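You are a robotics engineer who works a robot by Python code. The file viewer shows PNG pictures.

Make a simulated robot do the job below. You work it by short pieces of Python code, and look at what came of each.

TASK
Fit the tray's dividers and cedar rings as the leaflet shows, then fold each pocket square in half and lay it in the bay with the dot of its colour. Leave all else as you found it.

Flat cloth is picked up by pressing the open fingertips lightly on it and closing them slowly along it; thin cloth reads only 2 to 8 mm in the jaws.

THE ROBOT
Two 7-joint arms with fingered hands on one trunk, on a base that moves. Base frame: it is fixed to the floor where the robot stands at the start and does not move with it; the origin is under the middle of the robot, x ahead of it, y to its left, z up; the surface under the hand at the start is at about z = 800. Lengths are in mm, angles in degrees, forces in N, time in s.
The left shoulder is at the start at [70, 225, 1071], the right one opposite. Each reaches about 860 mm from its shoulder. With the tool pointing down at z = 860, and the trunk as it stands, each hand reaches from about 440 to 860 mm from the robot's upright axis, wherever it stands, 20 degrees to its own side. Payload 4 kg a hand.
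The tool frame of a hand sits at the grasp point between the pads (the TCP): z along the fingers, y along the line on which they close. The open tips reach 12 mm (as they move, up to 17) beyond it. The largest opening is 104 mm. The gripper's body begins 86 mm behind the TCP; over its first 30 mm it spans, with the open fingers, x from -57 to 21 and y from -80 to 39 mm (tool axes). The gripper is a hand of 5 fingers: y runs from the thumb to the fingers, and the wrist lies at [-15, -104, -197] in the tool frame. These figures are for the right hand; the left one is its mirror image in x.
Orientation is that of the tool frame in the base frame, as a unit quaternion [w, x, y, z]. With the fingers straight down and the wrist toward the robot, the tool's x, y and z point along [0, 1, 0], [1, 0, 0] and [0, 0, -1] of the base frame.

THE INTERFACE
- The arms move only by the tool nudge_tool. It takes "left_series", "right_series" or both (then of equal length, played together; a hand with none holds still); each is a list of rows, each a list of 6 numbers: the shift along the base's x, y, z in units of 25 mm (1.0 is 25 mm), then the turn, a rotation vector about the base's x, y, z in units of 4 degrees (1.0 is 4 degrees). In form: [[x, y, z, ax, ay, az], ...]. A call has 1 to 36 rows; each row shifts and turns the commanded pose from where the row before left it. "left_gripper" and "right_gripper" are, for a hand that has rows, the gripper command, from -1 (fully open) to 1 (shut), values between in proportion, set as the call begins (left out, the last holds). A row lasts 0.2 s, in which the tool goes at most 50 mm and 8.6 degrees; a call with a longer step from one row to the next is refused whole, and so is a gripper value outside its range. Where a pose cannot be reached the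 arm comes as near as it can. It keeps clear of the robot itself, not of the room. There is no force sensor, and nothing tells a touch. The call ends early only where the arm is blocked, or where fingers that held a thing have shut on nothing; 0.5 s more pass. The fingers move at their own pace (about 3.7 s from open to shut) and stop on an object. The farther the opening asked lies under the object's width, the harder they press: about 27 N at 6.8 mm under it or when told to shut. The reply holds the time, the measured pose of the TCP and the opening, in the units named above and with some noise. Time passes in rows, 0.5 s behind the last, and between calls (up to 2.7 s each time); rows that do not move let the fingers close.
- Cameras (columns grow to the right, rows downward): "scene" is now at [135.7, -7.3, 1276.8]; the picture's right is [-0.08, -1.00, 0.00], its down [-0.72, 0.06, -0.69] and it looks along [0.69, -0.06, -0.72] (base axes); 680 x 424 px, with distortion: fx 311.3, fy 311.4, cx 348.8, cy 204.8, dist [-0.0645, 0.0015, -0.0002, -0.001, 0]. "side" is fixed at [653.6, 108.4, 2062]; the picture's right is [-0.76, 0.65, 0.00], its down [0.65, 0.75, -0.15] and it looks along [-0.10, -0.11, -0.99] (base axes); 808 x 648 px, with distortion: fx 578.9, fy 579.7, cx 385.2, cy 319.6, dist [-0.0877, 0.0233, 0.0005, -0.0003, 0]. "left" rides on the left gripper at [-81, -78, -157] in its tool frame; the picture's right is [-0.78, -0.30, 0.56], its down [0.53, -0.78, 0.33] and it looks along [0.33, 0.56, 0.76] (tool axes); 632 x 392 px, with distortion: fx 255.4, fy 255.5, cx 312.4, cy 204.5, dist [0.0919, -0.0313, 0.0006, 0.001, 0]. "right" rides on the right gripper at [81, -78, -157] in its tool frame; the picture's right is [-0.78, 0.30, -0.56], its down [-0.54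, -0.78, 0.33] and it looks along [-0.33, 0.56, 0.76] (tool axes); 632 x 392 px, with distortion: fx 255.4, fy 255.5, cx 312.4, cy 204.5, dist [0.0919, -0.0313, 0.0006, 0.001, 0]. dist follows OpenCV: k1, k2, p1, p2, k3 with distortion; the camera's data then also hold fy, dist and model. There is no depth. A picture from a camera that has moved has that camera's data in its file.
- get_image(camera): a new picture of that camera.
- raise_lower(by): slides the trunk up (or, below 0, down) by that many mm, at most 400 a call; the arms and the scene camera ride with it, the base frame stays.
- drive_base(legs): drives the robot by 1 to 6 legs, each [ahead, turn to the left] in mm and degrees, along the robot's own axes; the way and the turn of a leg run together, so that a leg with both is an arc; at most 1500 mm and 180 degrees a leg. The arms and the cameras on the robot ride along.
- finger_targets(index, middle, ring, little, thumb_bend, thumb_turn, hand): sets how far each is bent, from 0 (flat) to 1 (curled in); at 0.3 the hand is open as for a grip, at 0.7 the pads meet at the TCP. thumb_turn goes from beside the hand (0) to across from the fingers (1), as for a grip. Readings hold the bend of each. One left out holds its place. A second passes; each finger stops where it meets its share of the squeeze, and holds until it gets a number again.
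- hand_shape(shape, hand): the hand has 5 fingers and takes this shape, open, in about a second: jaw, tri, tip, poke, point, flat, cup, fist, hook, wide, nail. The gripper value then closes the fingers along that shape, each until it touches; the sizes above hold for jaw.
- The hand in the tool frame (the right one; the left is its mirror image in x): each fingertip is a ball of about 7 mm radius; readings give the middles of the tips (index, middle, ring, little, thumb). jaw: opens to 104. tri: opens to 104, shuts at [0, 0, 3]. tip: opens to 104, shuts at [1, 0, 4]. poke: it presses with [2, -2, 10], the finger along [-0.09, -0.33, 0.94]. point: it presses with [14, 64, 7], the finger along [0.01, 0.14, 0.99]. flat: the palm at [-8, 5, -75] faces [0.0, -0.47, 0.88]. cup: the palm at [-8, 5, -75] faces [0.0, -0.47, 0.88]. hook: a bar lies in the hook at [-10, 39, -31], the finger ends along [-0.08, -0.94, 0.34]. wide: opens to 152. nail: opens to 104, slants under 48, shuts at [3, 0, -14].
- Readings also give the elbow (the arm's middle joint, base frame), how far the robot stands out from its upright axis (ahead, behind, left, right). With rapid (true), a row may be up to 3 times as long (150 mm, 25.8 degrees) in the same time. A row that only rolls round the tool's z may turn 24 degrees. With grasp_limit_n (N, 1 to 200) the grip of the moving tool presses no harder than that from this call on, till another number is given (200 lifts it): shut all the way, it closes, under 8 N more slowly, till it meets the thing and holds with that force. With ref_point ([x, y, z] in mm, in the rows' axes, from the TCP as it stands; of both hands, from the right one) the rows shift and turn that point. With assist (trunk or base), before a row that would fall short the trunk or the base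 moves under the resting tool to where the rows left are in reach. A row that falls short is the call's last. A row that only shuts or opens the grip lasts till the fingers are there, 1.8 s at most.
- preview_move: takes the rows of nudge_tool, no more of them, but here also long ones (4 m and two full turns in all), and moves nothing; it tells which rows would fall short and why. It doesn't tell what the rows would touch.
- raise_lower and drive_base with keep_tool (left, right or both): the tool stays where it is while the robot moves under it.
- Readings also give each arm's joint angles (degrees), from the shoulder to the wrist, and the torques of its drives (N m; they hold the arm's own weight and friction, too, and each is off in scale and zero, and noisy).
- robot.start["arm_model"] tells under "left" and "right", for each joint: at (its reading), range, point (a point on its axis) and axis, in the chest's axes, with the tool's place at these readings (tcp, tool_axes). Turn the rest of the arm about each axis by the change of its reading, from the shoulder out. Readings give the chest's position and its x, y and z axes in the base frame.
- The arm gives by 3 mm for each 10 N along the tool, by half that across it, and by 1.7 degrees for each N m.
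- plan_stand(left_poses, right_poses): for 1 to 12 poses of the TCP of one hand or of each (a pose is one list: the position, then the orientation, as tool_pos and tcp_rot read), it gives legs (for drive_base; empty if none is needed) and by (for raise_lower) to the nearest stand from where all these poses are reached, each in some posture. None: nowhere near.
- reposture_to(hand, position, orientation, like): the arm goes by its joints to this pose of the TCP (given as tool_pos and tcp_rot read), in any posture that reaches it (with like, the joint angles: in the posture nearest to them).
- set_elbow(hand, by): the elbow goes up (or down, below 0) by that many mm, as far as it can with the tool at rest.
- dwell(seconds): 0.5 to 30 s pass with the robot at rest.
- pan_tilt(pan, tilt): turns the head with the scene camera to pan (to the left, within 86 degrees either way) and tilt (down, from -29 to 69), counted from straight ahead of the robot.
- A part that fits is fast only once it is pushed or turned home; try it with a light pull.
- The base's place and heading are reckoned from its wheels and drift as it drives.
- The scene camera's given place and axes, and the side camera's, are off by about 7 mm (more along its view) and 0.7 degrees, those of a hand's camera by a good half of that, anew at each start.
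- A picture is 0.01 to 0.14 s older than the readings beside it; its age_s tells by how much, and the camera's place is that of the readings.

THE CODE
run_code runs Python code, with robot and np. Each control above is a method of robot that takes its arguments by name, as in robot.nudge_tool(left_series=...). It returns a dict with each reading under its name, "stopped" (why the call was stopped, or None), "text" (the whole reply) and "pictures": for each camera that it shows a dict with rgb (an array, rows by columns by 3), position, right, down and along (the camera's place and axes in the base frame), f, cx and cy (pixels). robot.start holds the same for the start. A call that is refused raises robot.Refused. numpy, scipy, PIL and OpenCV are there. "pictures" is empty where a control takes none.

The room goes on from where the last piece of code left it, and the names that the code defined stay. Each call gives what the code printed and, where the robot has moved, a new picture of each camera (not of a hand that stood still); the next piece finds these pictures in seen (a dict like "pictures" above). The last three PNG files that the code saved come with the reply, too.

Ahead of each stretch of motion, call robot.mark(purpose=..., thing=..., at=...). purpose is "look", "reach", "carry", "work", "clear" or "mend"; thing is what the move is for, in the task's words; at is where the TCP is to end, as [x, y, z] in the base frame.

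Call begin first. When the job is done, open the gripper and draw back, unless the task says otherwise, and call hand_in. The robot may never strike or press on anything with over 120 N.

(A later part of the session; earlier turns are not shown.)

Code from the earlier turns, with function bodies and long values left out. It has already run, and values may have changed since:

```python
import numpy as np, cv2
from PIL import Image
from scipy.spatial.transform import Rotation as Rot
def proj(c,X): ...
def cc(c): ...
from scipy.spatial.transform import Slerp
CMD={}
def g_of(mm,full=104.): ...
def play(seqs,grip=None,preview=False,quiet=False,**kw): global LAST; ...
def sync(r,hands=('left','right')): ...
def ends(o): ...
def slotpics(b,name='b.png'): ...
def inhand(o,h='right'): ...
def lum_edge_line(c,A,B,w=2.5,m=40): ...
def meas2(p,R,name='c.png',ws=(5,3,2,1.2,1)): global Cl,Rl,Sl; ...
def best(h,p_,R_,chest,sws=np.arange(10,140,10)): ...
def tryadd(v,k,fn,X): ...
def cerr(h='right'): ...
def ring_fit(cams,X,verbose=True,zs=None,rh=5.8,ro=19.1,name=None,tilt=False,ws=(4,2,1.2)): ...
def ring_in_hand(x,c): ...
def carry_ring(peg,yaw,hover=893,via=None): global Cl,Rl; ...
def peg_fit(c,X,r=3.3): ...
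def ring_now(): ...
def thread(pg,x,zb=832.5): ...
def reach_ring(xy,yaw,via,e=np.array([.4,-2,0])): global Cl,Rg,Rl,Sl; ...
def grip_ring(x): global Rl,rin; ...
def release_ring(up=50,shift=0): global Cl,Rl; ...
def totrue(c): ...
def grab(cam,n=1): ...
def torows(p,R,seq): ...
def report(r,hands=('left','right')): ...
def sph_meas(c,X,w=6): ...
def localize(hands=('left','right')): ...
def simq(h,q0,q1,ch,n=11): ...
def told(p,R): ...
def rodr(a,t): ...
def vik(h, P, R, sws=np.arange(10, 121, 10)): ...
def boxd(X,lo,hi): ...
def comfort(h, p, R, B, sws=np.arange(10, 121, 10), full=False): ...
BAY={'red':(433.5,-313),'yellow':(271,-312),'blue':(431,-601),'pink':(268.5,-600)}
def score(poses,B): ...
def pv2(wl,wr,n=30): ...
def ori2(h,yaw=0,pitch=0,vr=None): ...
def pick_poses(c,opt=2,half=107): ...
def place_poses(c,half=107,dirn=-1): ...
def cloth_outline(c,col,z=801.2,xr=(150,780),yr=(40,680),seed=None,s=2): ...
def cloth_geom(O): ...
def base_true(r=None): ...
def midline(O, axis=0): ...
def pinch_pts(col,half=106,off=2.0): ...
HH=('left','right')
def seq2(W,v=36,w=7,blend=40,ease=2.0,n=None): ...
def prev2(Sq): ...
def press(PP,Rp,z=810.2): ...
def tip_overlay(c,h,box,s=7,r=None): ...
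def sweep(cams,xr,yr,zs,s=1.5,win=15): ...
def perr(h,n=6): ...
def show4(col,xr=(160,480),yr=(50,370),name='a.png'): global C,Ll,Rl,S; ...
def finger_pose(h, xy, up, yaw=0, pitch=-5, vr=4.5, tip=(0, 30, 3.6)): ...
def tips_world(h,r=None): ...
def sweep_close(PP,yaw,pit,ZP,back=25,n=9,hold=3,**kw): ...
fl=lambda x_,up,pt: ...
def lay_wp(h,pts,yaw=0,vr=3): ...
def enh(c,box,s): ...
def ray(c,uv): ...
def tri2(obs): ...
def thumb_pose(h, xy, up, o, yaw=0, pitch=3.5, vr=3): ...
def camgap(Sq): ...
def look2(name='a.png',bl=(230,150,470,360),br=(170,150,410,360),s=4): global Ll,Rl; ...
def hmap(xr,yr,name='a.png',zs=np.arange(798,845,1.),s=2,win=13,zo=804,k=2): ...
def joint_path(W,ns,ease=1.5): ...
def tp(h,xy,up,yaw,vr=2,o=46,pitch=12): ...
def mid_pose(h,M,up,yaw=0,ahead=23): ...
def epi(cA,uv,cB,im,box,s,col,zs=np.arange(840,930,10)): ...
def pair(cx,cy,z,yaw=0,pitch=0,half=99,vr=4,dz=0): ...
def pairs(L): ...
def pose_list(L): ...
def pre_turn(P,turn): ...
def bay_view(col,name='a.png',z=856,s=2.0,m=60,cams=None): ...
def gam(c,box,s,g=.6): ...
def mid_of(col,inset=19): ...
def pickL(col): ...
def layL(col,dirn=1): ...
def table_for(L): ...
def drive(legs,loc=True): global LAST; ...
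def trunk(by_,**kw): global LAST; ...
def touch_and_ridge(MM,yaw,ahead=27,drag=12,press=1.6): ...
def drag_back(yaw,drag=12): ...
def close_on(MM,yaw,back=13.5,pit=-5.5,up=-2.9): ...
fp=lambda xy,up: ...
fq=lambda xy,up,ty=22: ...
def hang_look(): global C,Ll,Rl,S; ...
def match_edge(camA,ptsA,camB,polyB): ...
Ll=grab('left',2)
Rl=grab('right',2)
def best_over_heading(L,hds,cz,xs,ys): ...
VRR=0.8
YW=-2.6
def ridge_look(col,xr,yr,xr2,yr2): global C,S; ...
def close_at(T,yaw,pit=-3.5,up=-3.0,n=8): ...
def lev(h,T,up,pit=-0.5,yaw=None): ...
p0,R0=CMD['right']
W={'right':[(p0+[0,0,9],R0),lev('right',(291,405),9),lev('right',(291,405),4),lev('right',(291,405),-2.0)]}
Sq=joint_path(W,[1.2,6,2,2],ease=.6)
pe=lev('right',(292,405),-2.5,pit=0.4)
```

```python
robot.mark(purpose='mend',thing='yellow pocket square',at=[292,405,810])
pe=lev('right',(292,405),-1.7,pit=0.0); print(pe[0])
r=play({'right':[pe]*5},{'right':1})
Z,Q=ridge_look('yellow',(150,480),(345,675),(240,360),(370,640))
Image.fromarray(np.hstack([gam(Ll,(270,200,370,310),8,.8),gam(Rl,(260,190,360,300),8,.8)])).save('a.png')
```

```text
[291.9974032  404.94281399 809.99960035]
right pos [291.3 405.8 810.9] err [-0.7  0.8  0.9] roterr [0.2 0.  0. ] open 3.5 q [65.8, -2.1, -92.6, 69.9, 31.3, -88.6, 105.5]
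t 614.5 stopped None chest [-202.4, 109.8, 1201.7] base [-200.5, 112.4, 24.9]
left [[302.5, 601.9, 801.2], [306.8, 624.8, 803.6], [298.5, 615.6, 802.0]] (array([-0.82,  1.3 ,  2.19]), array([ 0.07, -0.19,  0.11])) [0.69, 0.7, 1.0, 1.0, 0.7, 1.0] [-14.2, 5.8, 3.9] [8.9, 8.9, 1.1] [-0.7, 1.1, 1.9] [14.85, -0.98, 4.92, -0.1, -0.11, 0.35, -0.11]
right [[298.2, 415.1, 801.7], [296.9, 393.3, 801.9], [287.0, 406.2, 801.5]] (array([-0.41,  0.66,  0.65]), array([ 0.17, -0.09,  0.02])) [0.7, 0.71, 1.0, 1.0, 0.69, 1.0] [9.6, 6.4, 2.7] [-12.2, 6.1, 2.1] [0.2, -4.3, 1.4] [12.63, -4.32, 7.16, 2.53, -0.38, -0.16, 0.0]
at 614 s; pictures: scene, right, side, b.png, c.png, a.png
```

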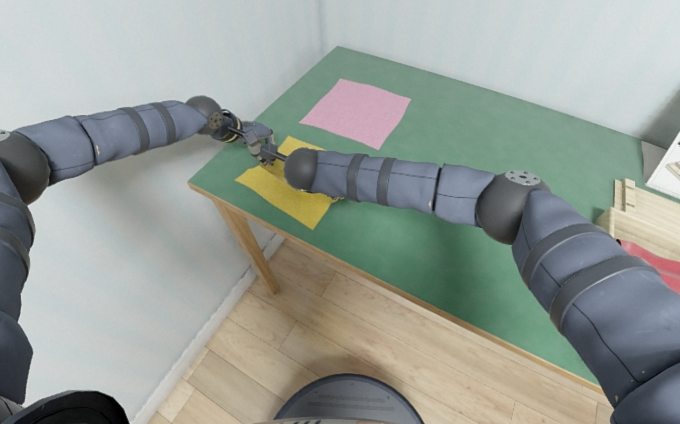

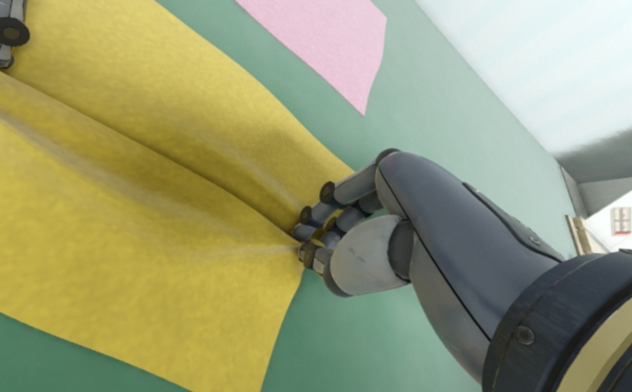

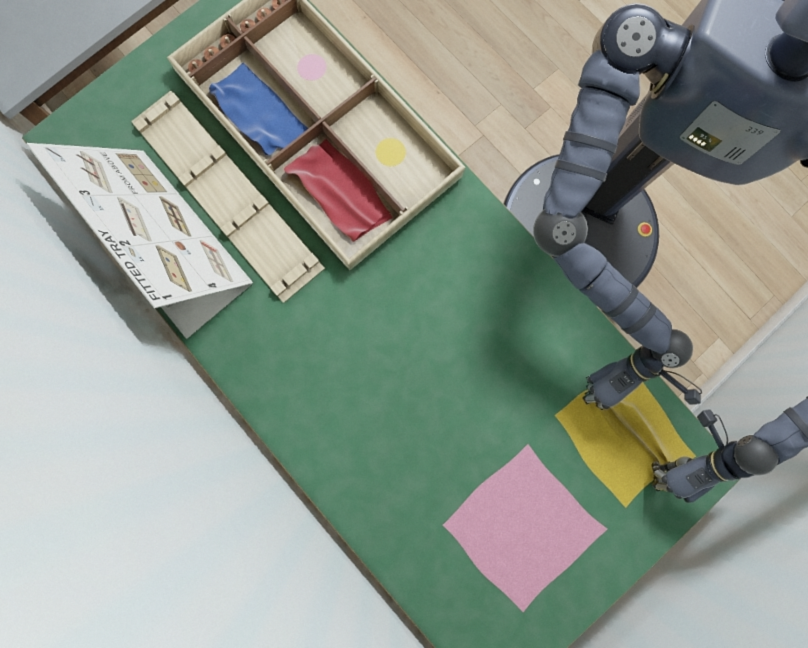

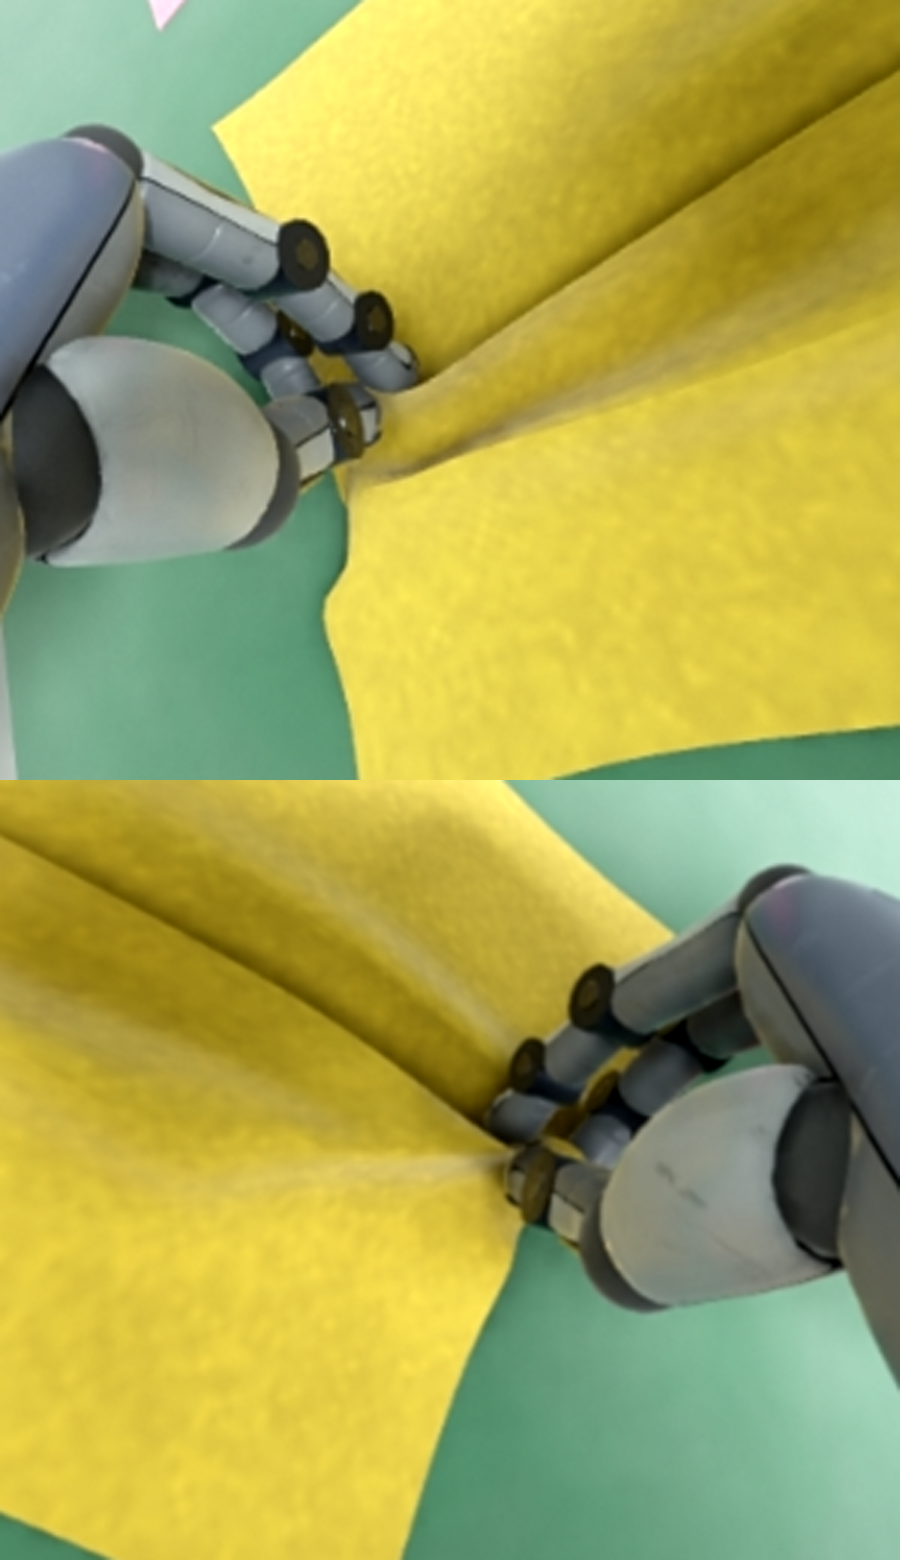

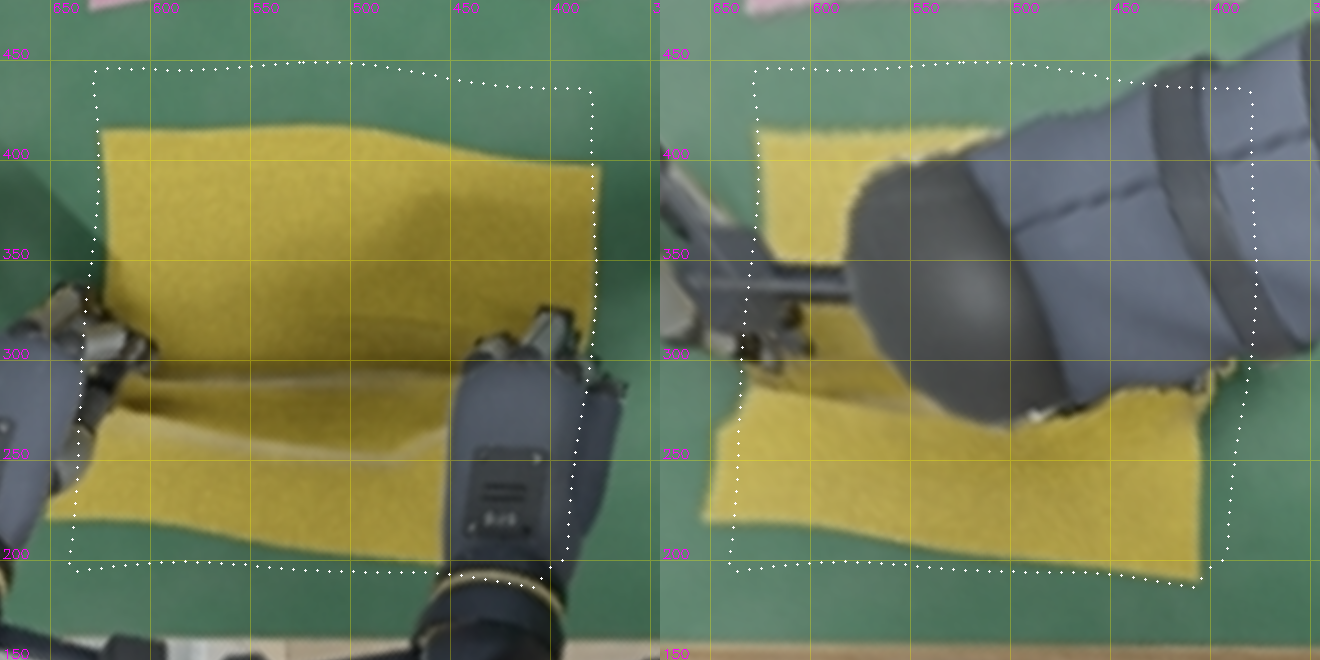

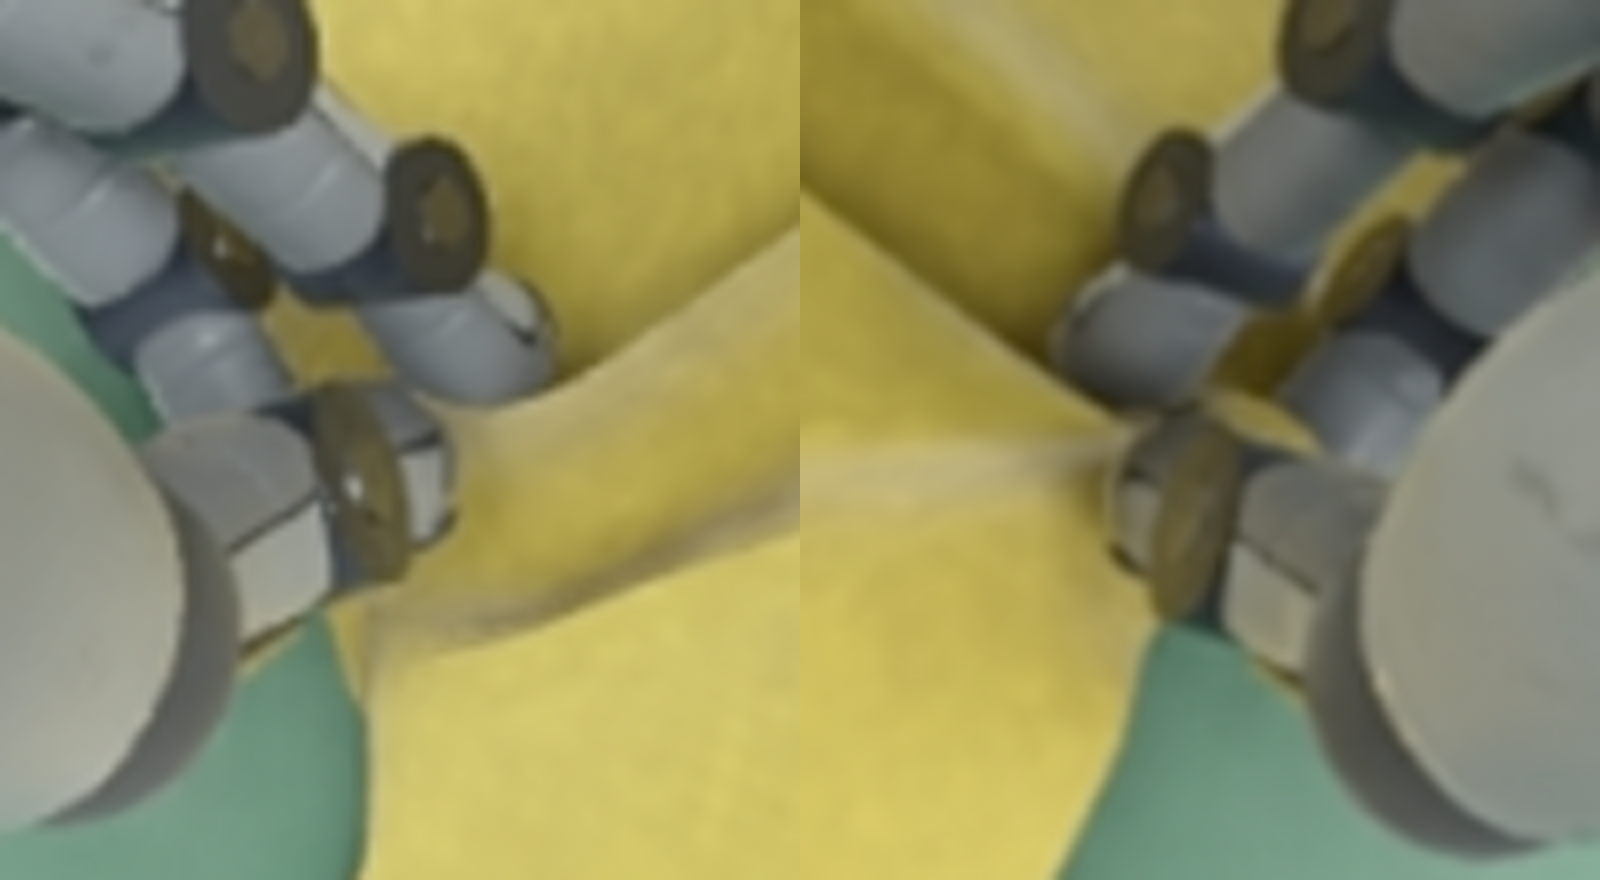

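```python
cY=(CMD['left'][0]+CMD['right'][0])/2; print(cY,np.linalg.norm(CMD['left'][0]-CMD['right'][0]))
HF=101.5
robot.mark(purpose='carry',thing='yellow pocket square',at=[295,505,975])
W=pairs([pair(cY[0],cY[1],825,-2,0,104,1.5),pair(cY[0],cY[1],880,-1,3,HF,3),pair(cY[0],cY[1]-5,975,0,8,HF,3)])
Sq=joint_path(W,[2,4,5],ease=2); print(camgap(Sq),prev2(Sq))
r=play(Sq)
hang_look(); print({h:tips_world(h) for h in HH})
```

```text
[295.12938096 509.99342602 810.04006934] 210.1945956445759
[18, 19, 19, 20, 21, 22, 23, 23, 23, 23, 23, 23, 23] (13, 'every row is in reach')
left pos [295.  607.9 975.2] err [-0.1  1.5  0.2] roterr [ 0.1  0.1 -0. ] open 0.0 q [94.3, 52.7, -104.6, 87.1, 85.8, -34.4, 14.3]
right pos [294.9 404.5 975.1] err [-0.2  1.1  0.1] roterr [ 0.2  0.3 -0.2] open 0.7 q [79.4, 1.5, -86.1, 86.7, 35.1, -103.3, 103.6]
t 617.8 stopped None chest [-201.8, 110.3, 1202.4] base [-200.5, 112.4, 24.9]
scene (208, 60, 378, 230)
side (576, 355, 726, 505)
{'left': [[301.2, 593.6, 966.1], [304.1, 616.8, 968.2], [295.9, 605.8, 965.3]], 'right': [[295.7, 415.9, 966.1], [302.6, 392.8, 966.0], [293.1, 402.4, 965.7]]}
at 628 s; pictures: scene, right, left, side, a.png, b.png
```

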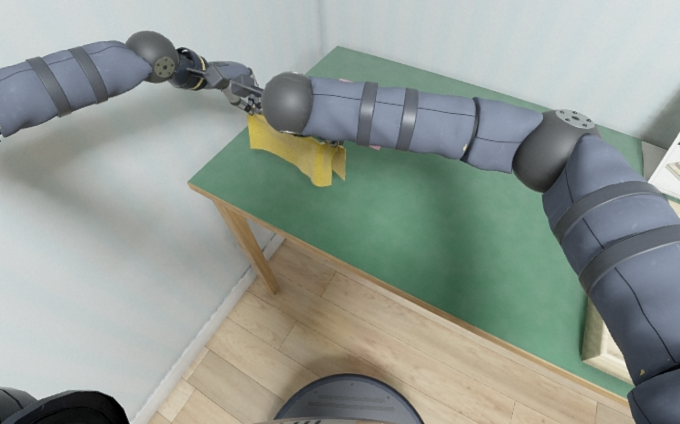

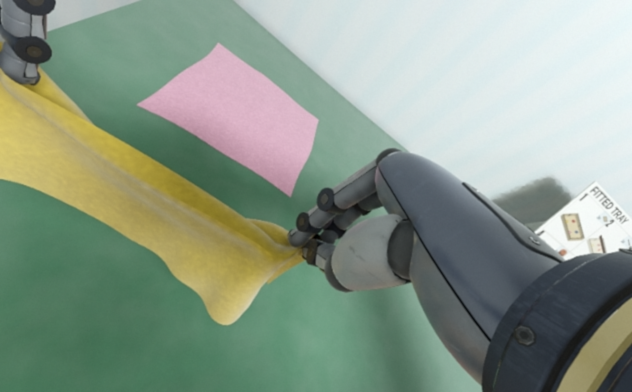

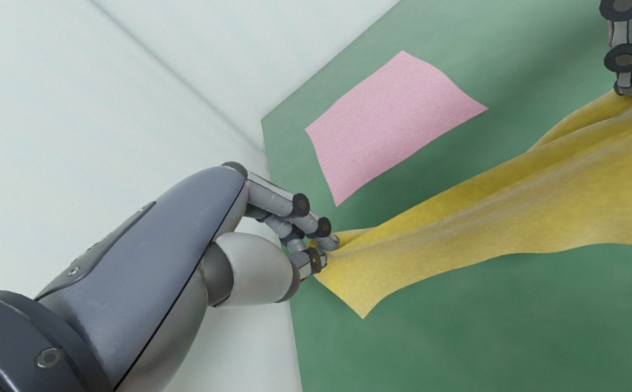

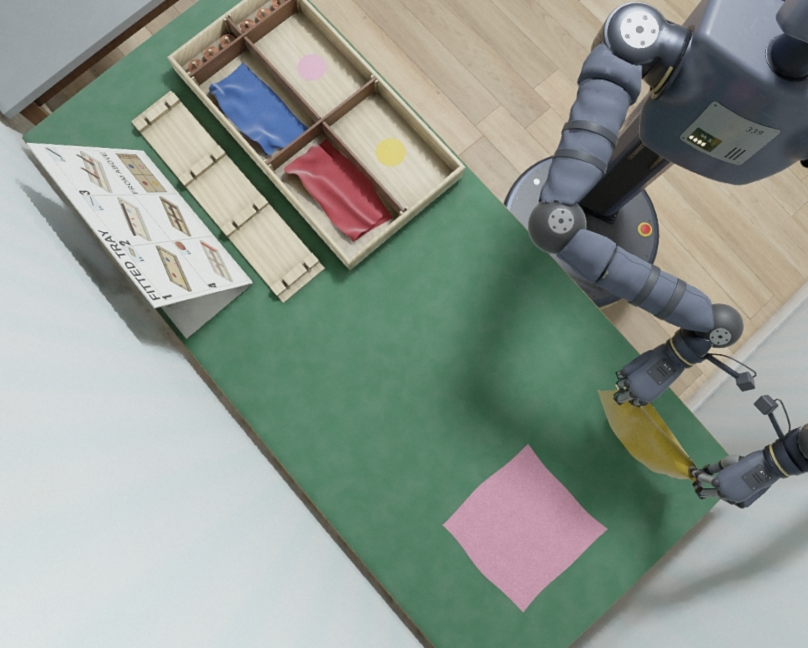

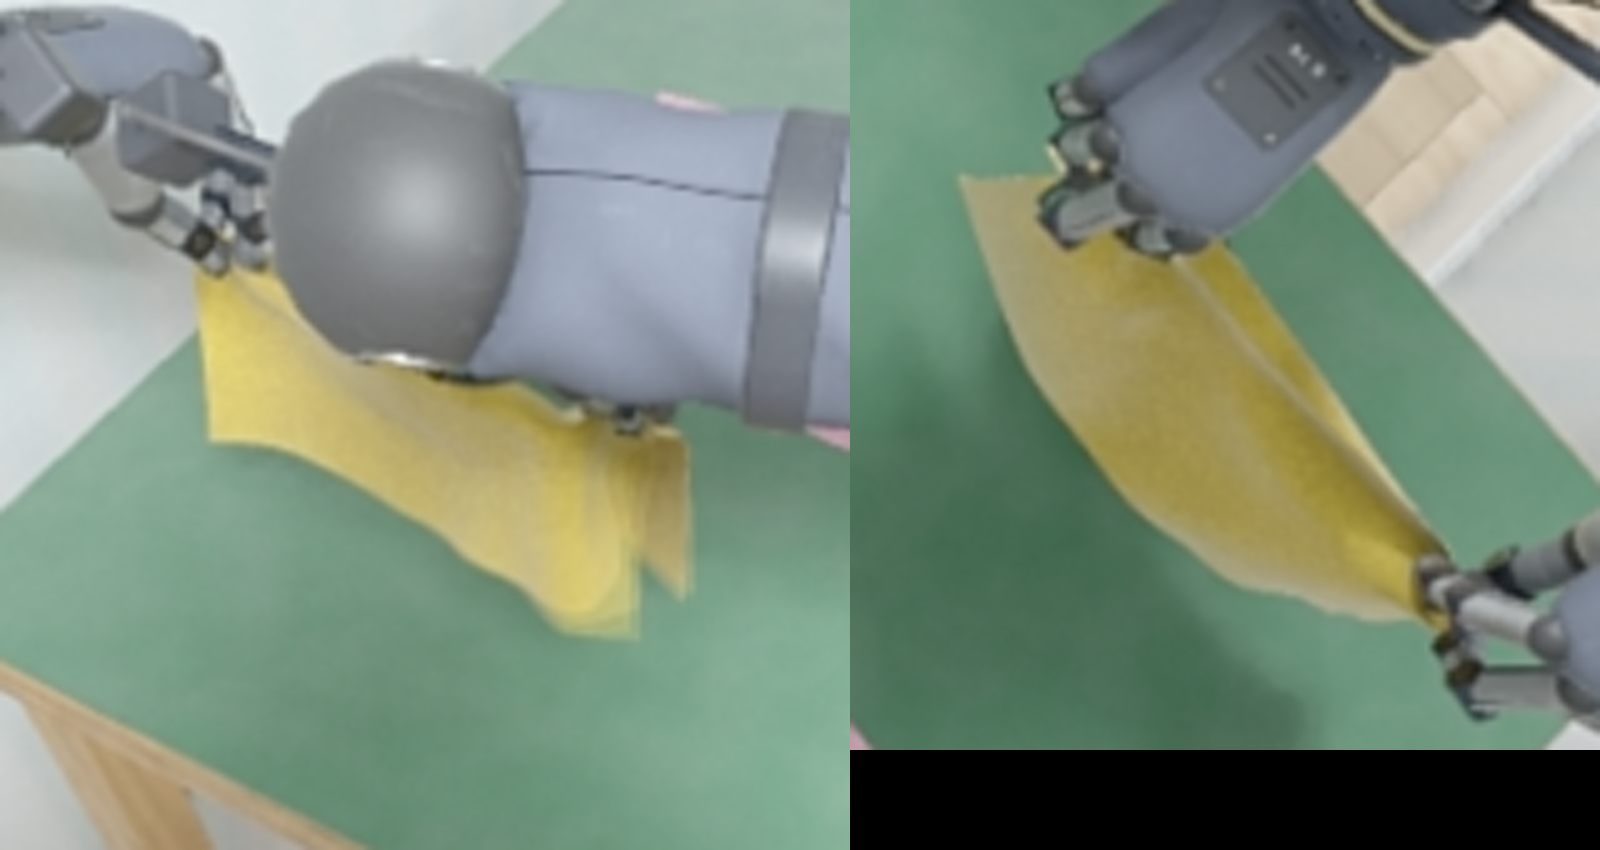

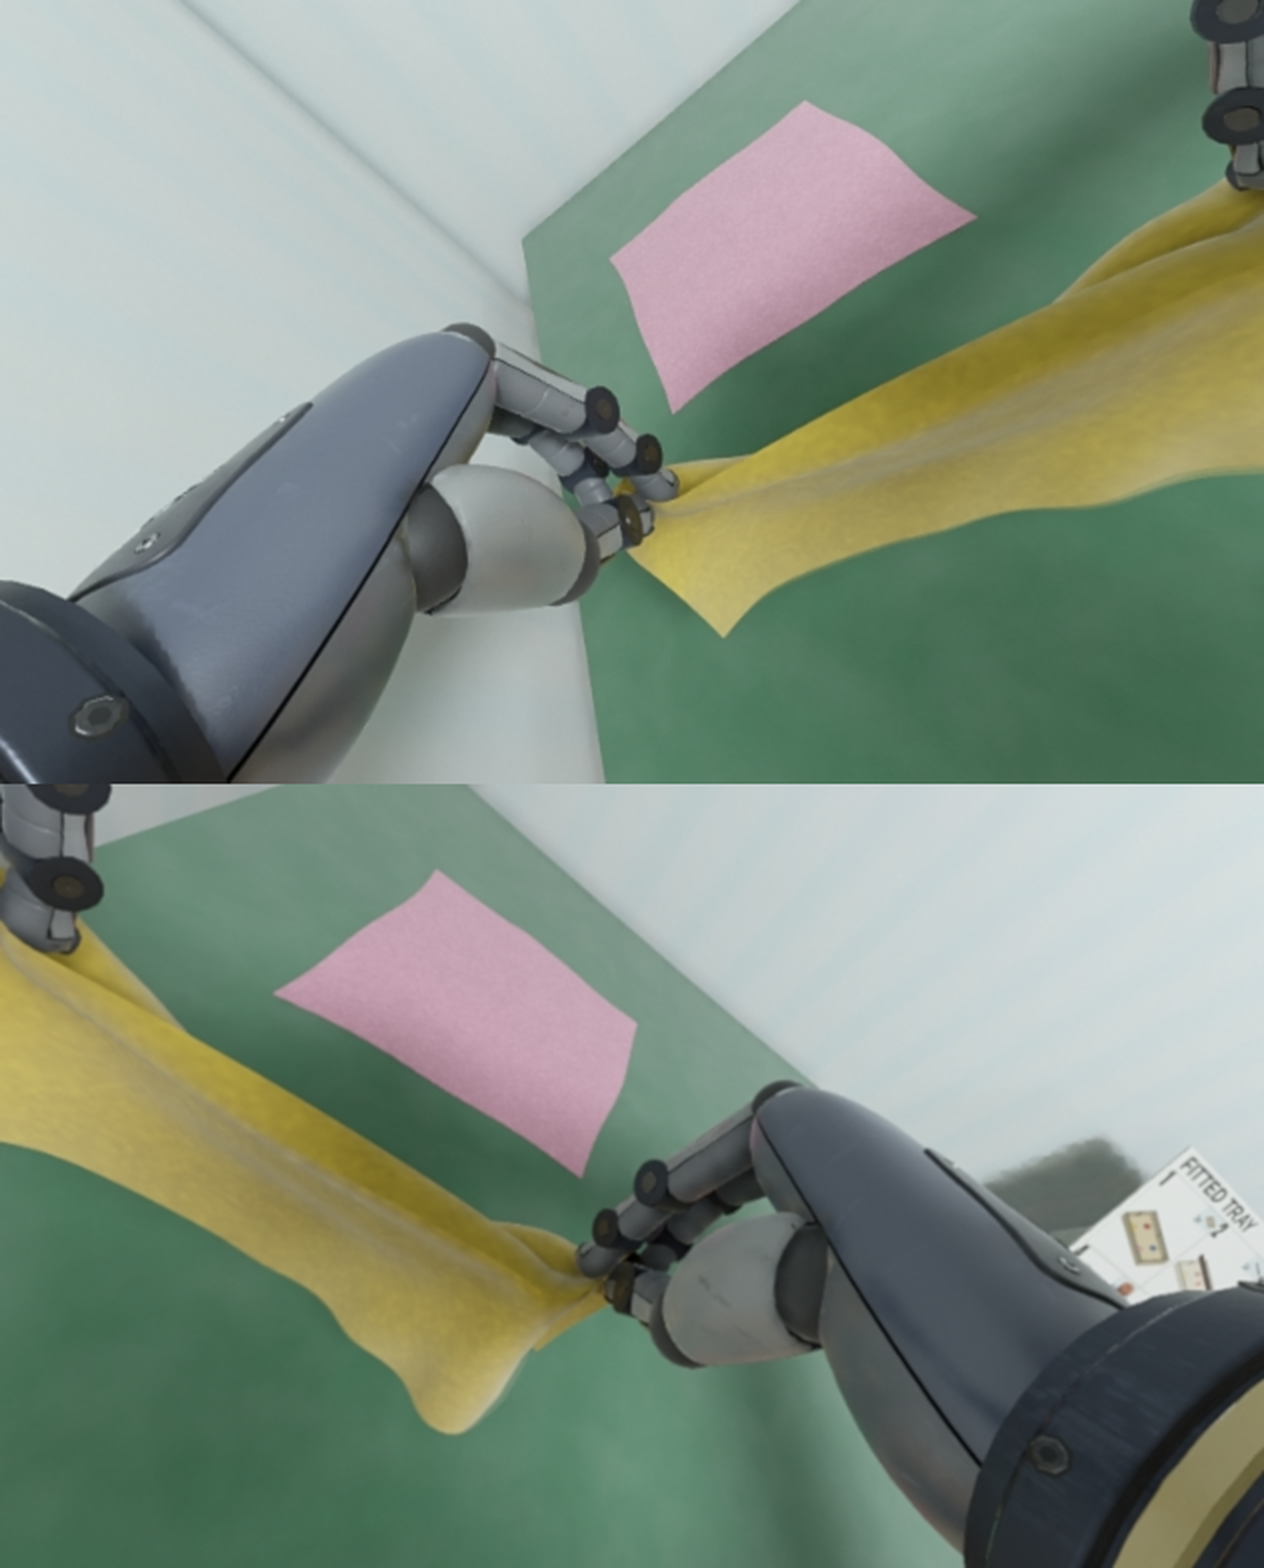

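```python
s_=seen
Image.fromarray(np.hstack([gam(s_['right'],(180,190,340,340),6,.8),gam(s_['scene'],(295,125,360,195),12,.8)[:900] if False else np.pad(gam(s_['scene'],(295,125,360,195),12,.8),((0,60),(0,0),(0,0)))])).save('a.png')
Image.fromarray(gam(s_['side'],(590,375,720,505),8,.8)).save('b.png')
```

```text
at 628 s; pictures: a.png, b.png
```

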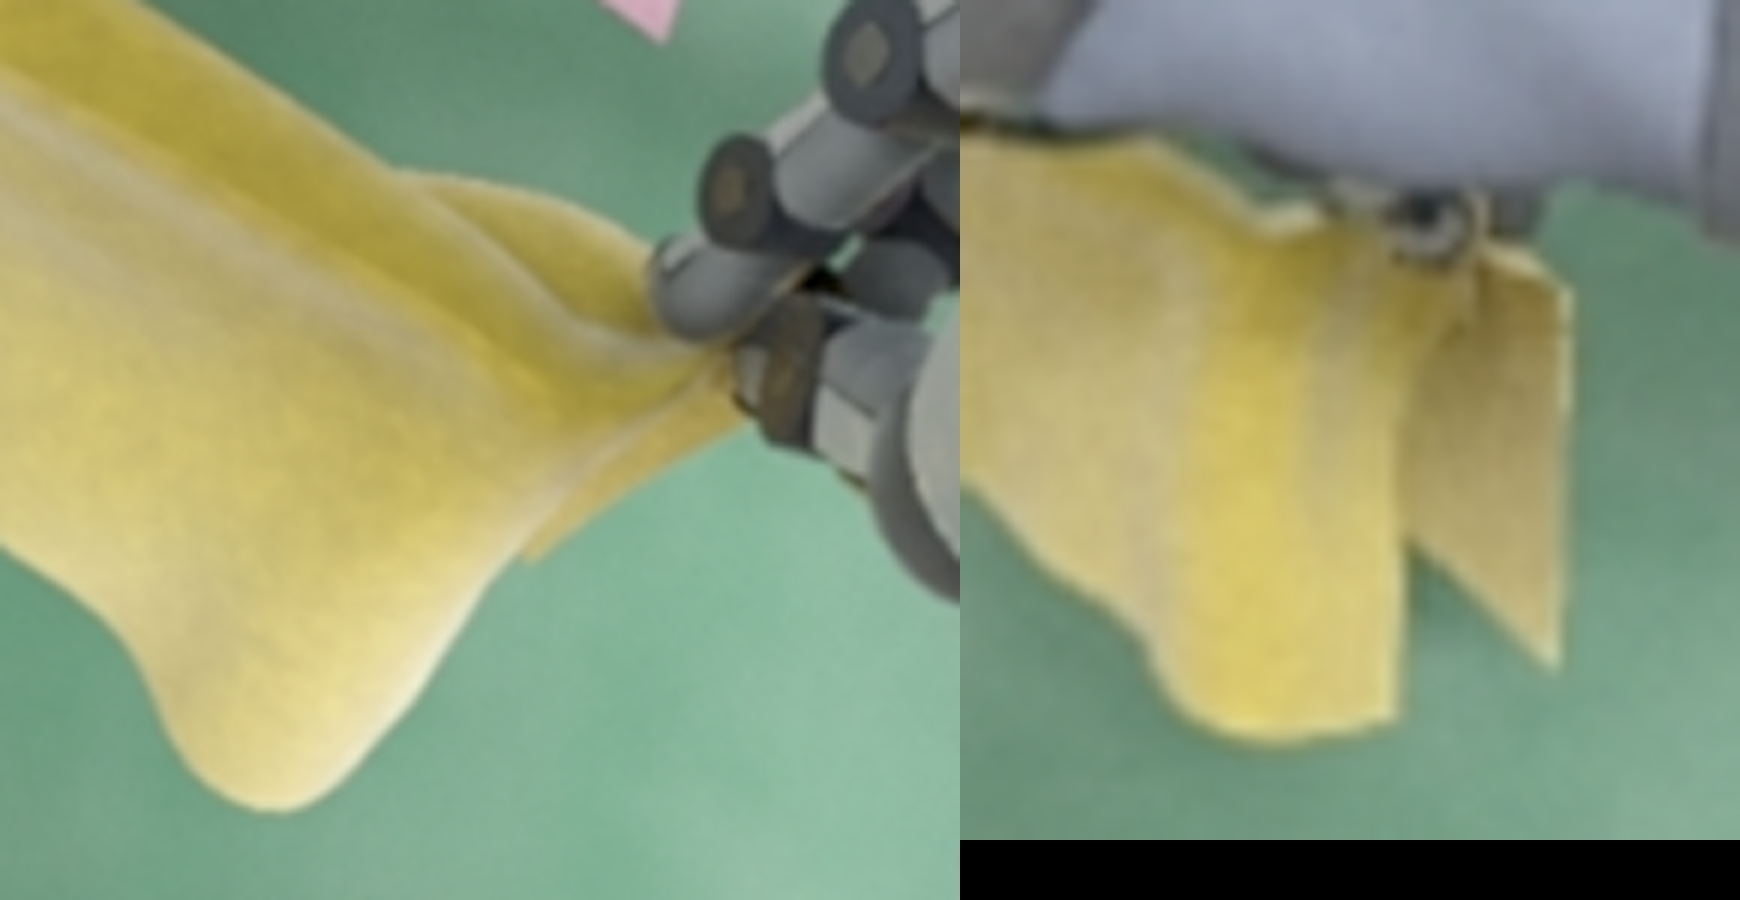

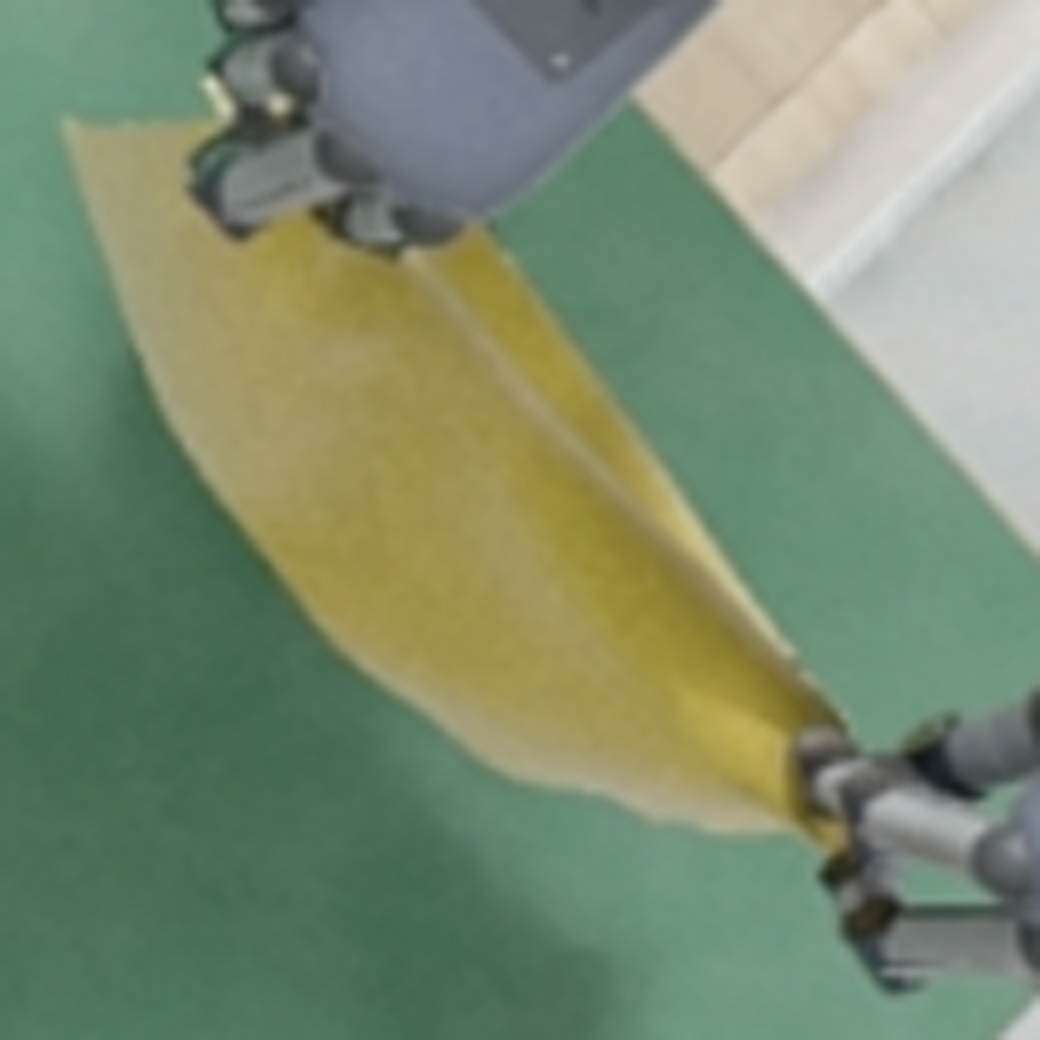

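```python
bx,by=BAY['yellow']; xw=bx-78.5; b=base_true(); TURN=-37.5-b[2]; HF=101.5; VRc=3
Pp=pre_turn(pair(xw-60,by,990,-6,9,HF,VRc),TURN); print({h:Pp[h][0].round(0) for h in HH})
c0=(CMD['left'][0]+CMD['right'][0])/2; c1=(Pp['left'][0]+Pp['right'][0])/2; y1=-6-TURN
L=[pair(*(c0+(c1-c0)*t)[:2],975+15*t,y1*t,8+t,HF,VRc) for t in (.25,.5,.75,1)]
Sq=seq2(pairs(L),v=34,w=6,blend=20,ease=3); print(camgap(Sq))
B=np.array([[b[0],b[1],b[2],1200]]); sc_=[score(pose_list([p]),B).round(0)[0] for p in L]; print(sc_)
if min(sc_)>8:
    robot.mark(purpose='carry',thing='yellow pocket square',at=[xw-60,by,990])
    r=play(Sq)
    if not r['stopped']:
        r=drive([[0,TURN]],loc=False)
        S=grab('side',1); C=grab('scene',1); Ll=grab('left',1); Rl=grab('right',1)
        bay_view('yellow','a.png',z=856,s=1.6,m=110)
        print({h:tips_world(h) for h in HH})
```

```text
{'left': array([247., 263., 990.]), 'right': array([416., 150., 990.])}
[22, 19, 16, 14, 12, 11, 12, 13, 14, 16, 18, 20, 22, 23]
[36.0, 28.0, 28.0, 18.0]
left pos [247.6 264.4 989.8] err [ 0.4  1.  -0.2] roterr [ 0.2  0.  -0.2] open 0.0 q [100.1, -1.1, -104.5, 104.9, 62.5, -105.3, 136.3]
right pos [415.5 151.  990.9] err [-0.2  0.9  0.9] roterr [ 0.3 -0.   0. ] open 0.0 q [82.1, 62.9, -85.8, 106.4, 76.7, -42.6, 16.9]
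t 632.7 stopped None chest [-201.5, 110.0, 1200.7] base [-200.5, 112.4, 24.9]
stopped None [-205.6, 109.5, -37.3]
[-204.1  109.8  -37.6 1200.7] {'left': array([ 144.6, -214. ,  989.6]), 'right': array([ 122.4, -415.1,  990.7])}
{'left': [[148.0, -228.8, 979.8], [155.7, -205.8, 982.3], [147.3, -214.8, 981.4]], 'right': [[123.8, -404.0, 982.0], [129.4, -427.2, 981.7], [121.3, -417.3, 981.7]]}
at 637 s; pictures: scene, right, left, side, a.png
```

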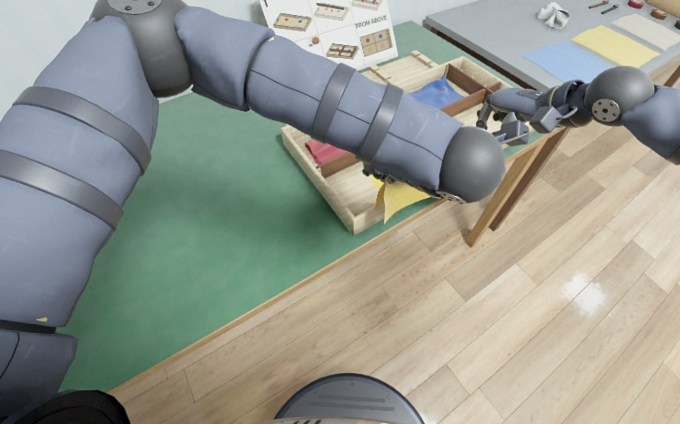

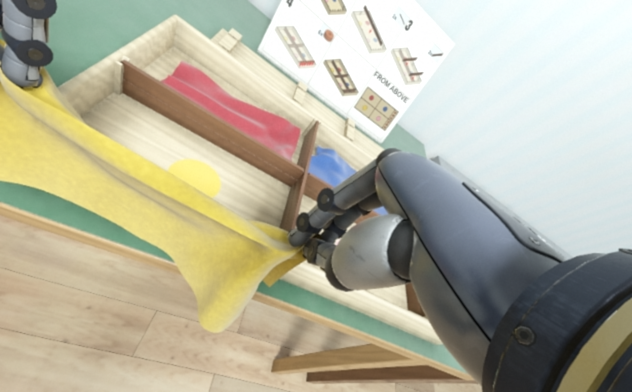

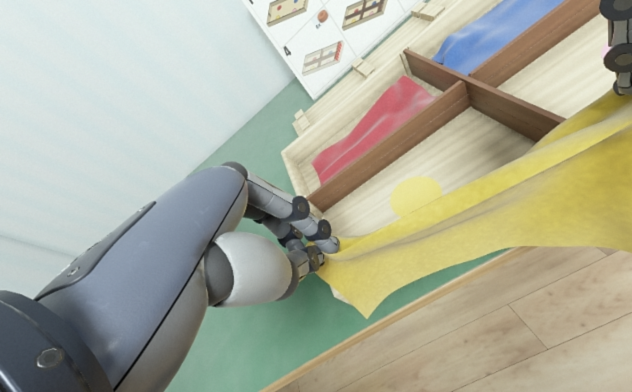

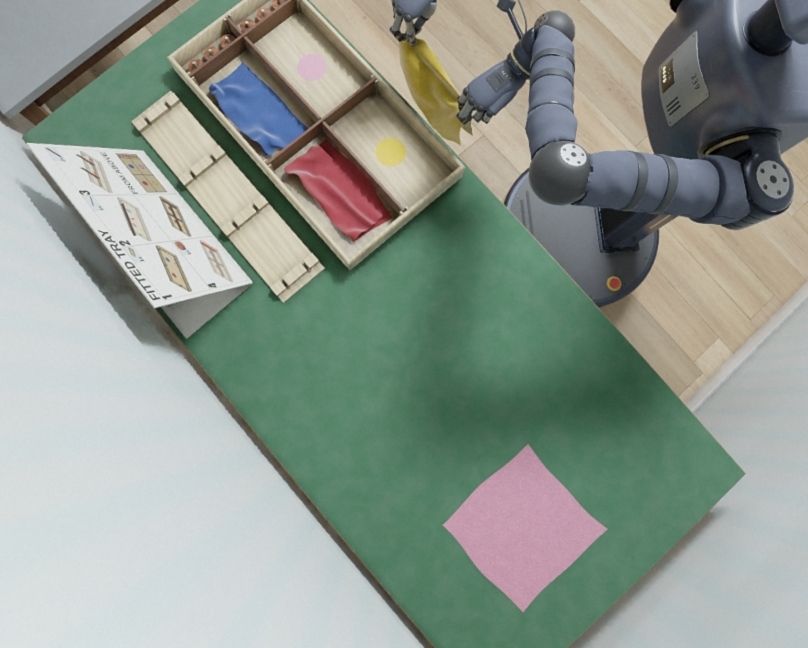

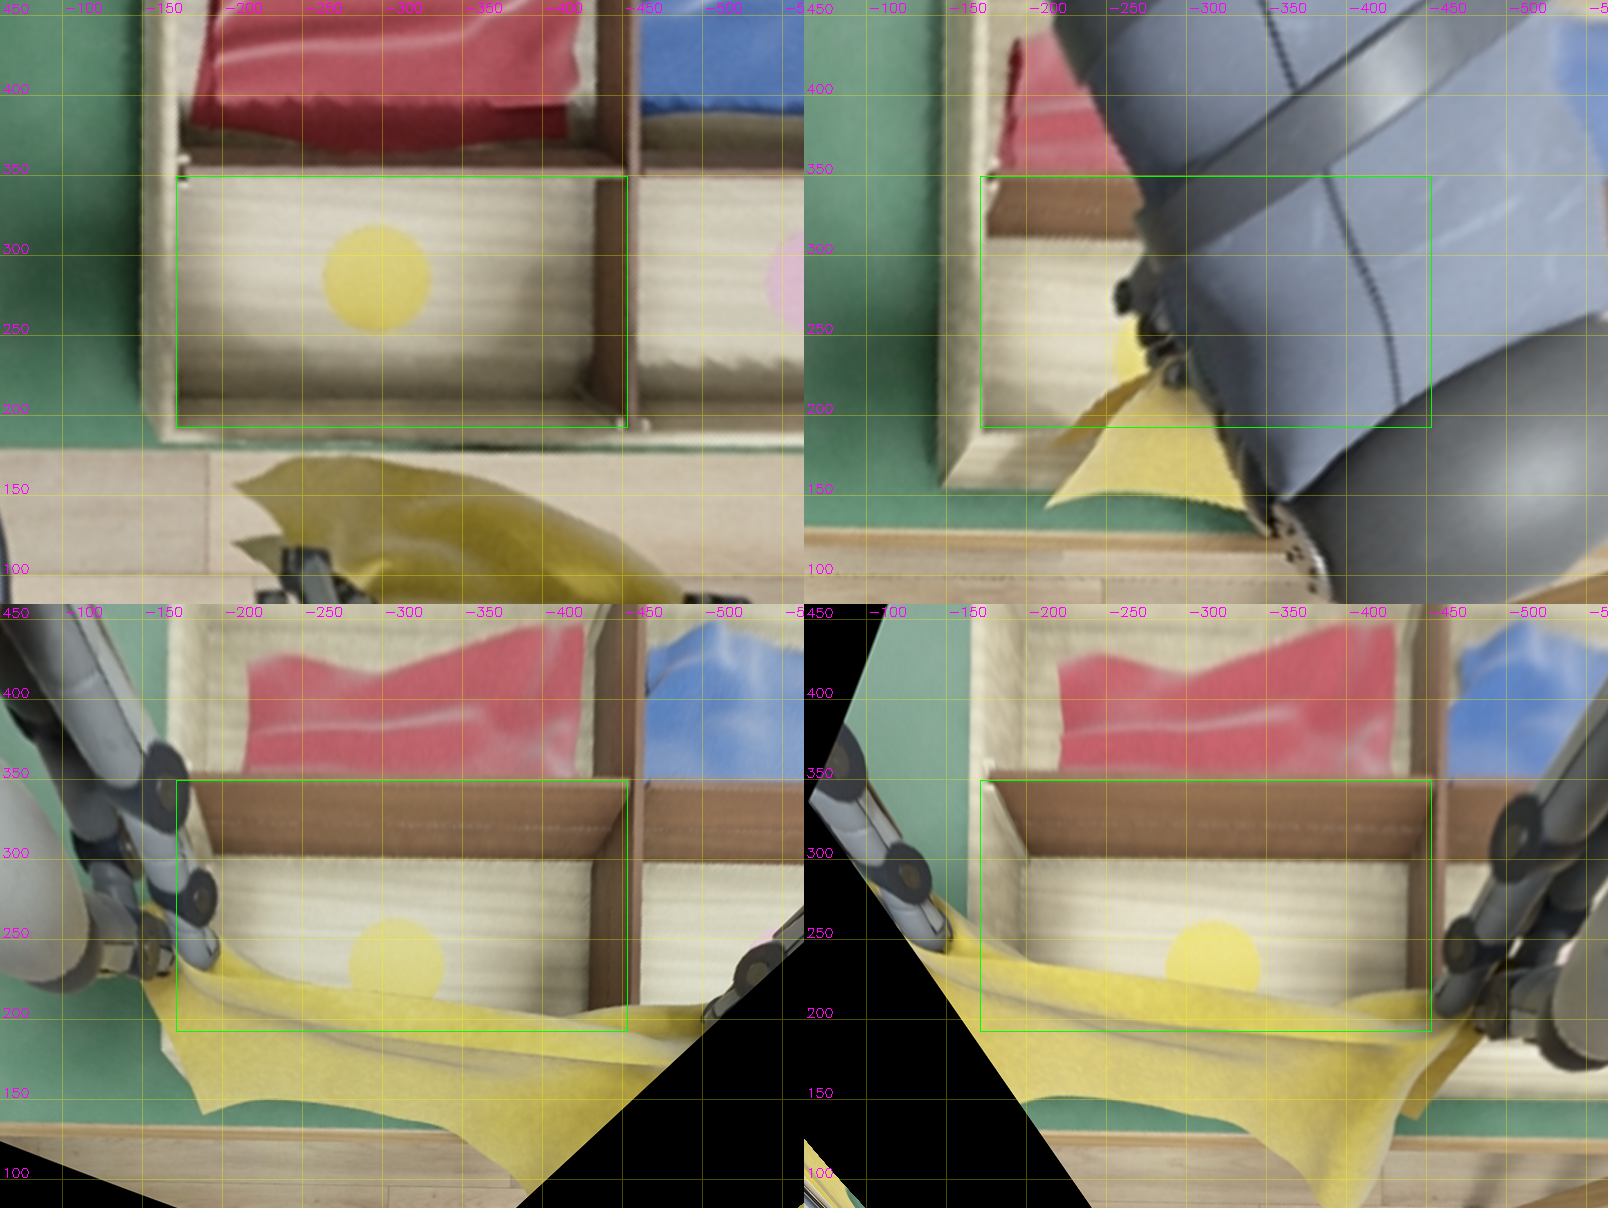

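```python
def ortho_pt(cam,xy,z): return proj(cc(cam),np.array([[xy[0],xy[1],z]]))[0]
print('near left',tri2([(S,ortho_pt(S,(120,-205),856)),(C,ortho_pt(C,(142,-211),856)),(Ll,(366,319))]))
print('far left',tri2([(S,ortho_pt(S,(156,-206),856)),(C,ortho_pt(C,(178,-213),856))]))
print('far right',tri2([(Rl,(268.5,287)),(S,(403,68))]))
HF=102
L=[pair(xw-73,by,965,-1,8,HF,VRc),pair(xw-68,by,937,0,6,HF,VRc),pair(xw-2,by,915,0,3,HF,VRc),pair(xw+55,by,864,0,0,HF,VRc),pair(xw+98,by,853,0,0,HF,VRc)]
Sq=joint_path(pairs(L),[2,2,4,4,3],ease=1.5); print(camgap(Sq)); b=base_true()
B=np.array([[b[0],b[1],b[2],1200]]); print([score(pose_list([p]),B).round(0)[0] for p in L]); print(prev2(Sq))
```

```text
near left (array([ 130.8, -197.4,  883.7]), [1.4, 1.4, 1.6])
far left (array([ 165.7, -200.7,  880.3]), [1.0, 1.0])
far right (array([ 131.3, -433. ,  866.2]), [5.5, 5.5])
[22, 23, 24, 24, 24, 24, 24, 24, 24, 24, 24, 24, 24, 24, 24, 24, 24]
[15.0, 15.0, 23.0, 31.0, 31.0]
(17, 'every row is in reach')
at 637 s; pictures: scene, side
```

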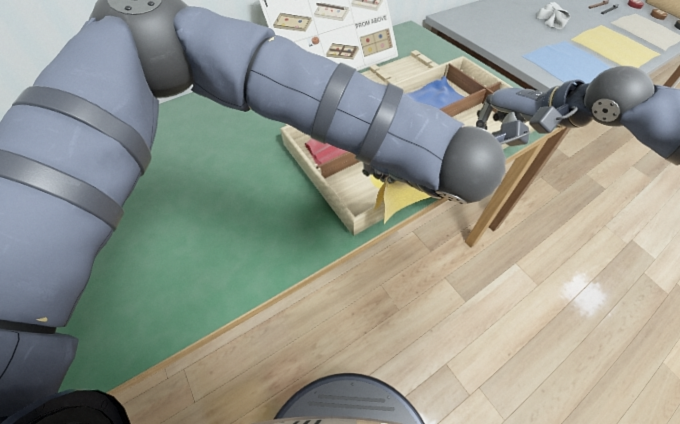

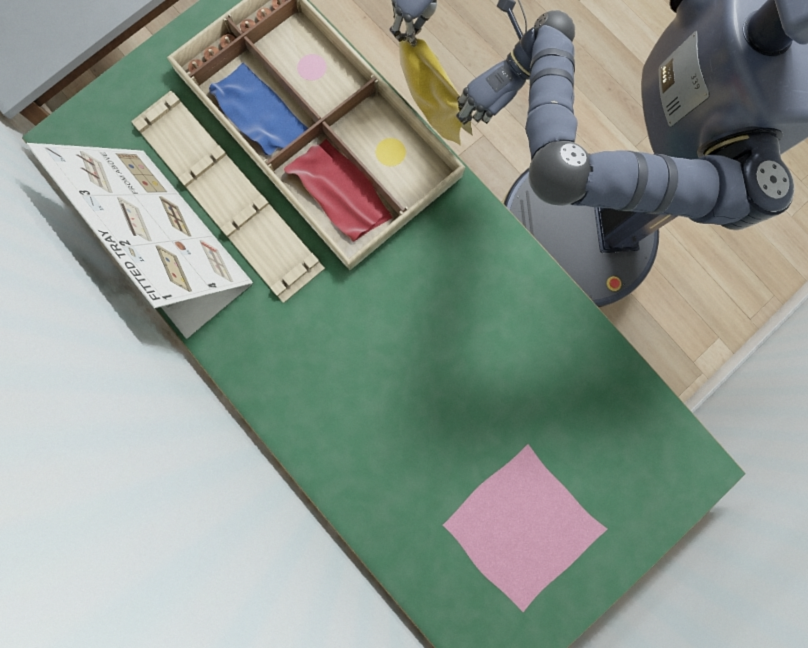

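```python
robot.mark(purpose='carry',thing='yellow pocket square',at=[xw+98,by,853])
r=play(Sq)
S=grab('side',1); C=grab('scene',1); Ll=grab('left',1); Rl=grab('right',1)
bay_view('yellow','a.png',z=813,s=2.0,m=50)
print({h:tips_world(h) for h in HH})
```

```text
left pos [ 290.4 -210.4  852.4] err [-0.1 -0.4 -0.6] roterr [ 0.1 -0.2  0.1] open 0.0 q [82.7, 12.7, -107.4, 85.8, 49.0, -85.6, 121.5]
right pos [ 289.4 -413.8  853.1] err [-1.1  0.2  0.1] roterr [0.1 0.2 0.1] open 0.0 q [73.5, 23.0, -86.2, 52.7, 89.8, -42.7, -11.9]
t 640.8 stopped None chest [-201.8, 109.8, 1200.8] base [-205.6, 109.5, -37.3]
{'left': [[295.1, -224.6, 842.0], [299.9, -199.9, 843.0], [293.4, -210.8, 843.9]], 'right': [[289.8, -402.5, 844.0], [297.7, -424.9, 842.4], [289.0, -416.0, 843.9]]}
at 641 s; pictures: scene, right, left, side, a.png
```

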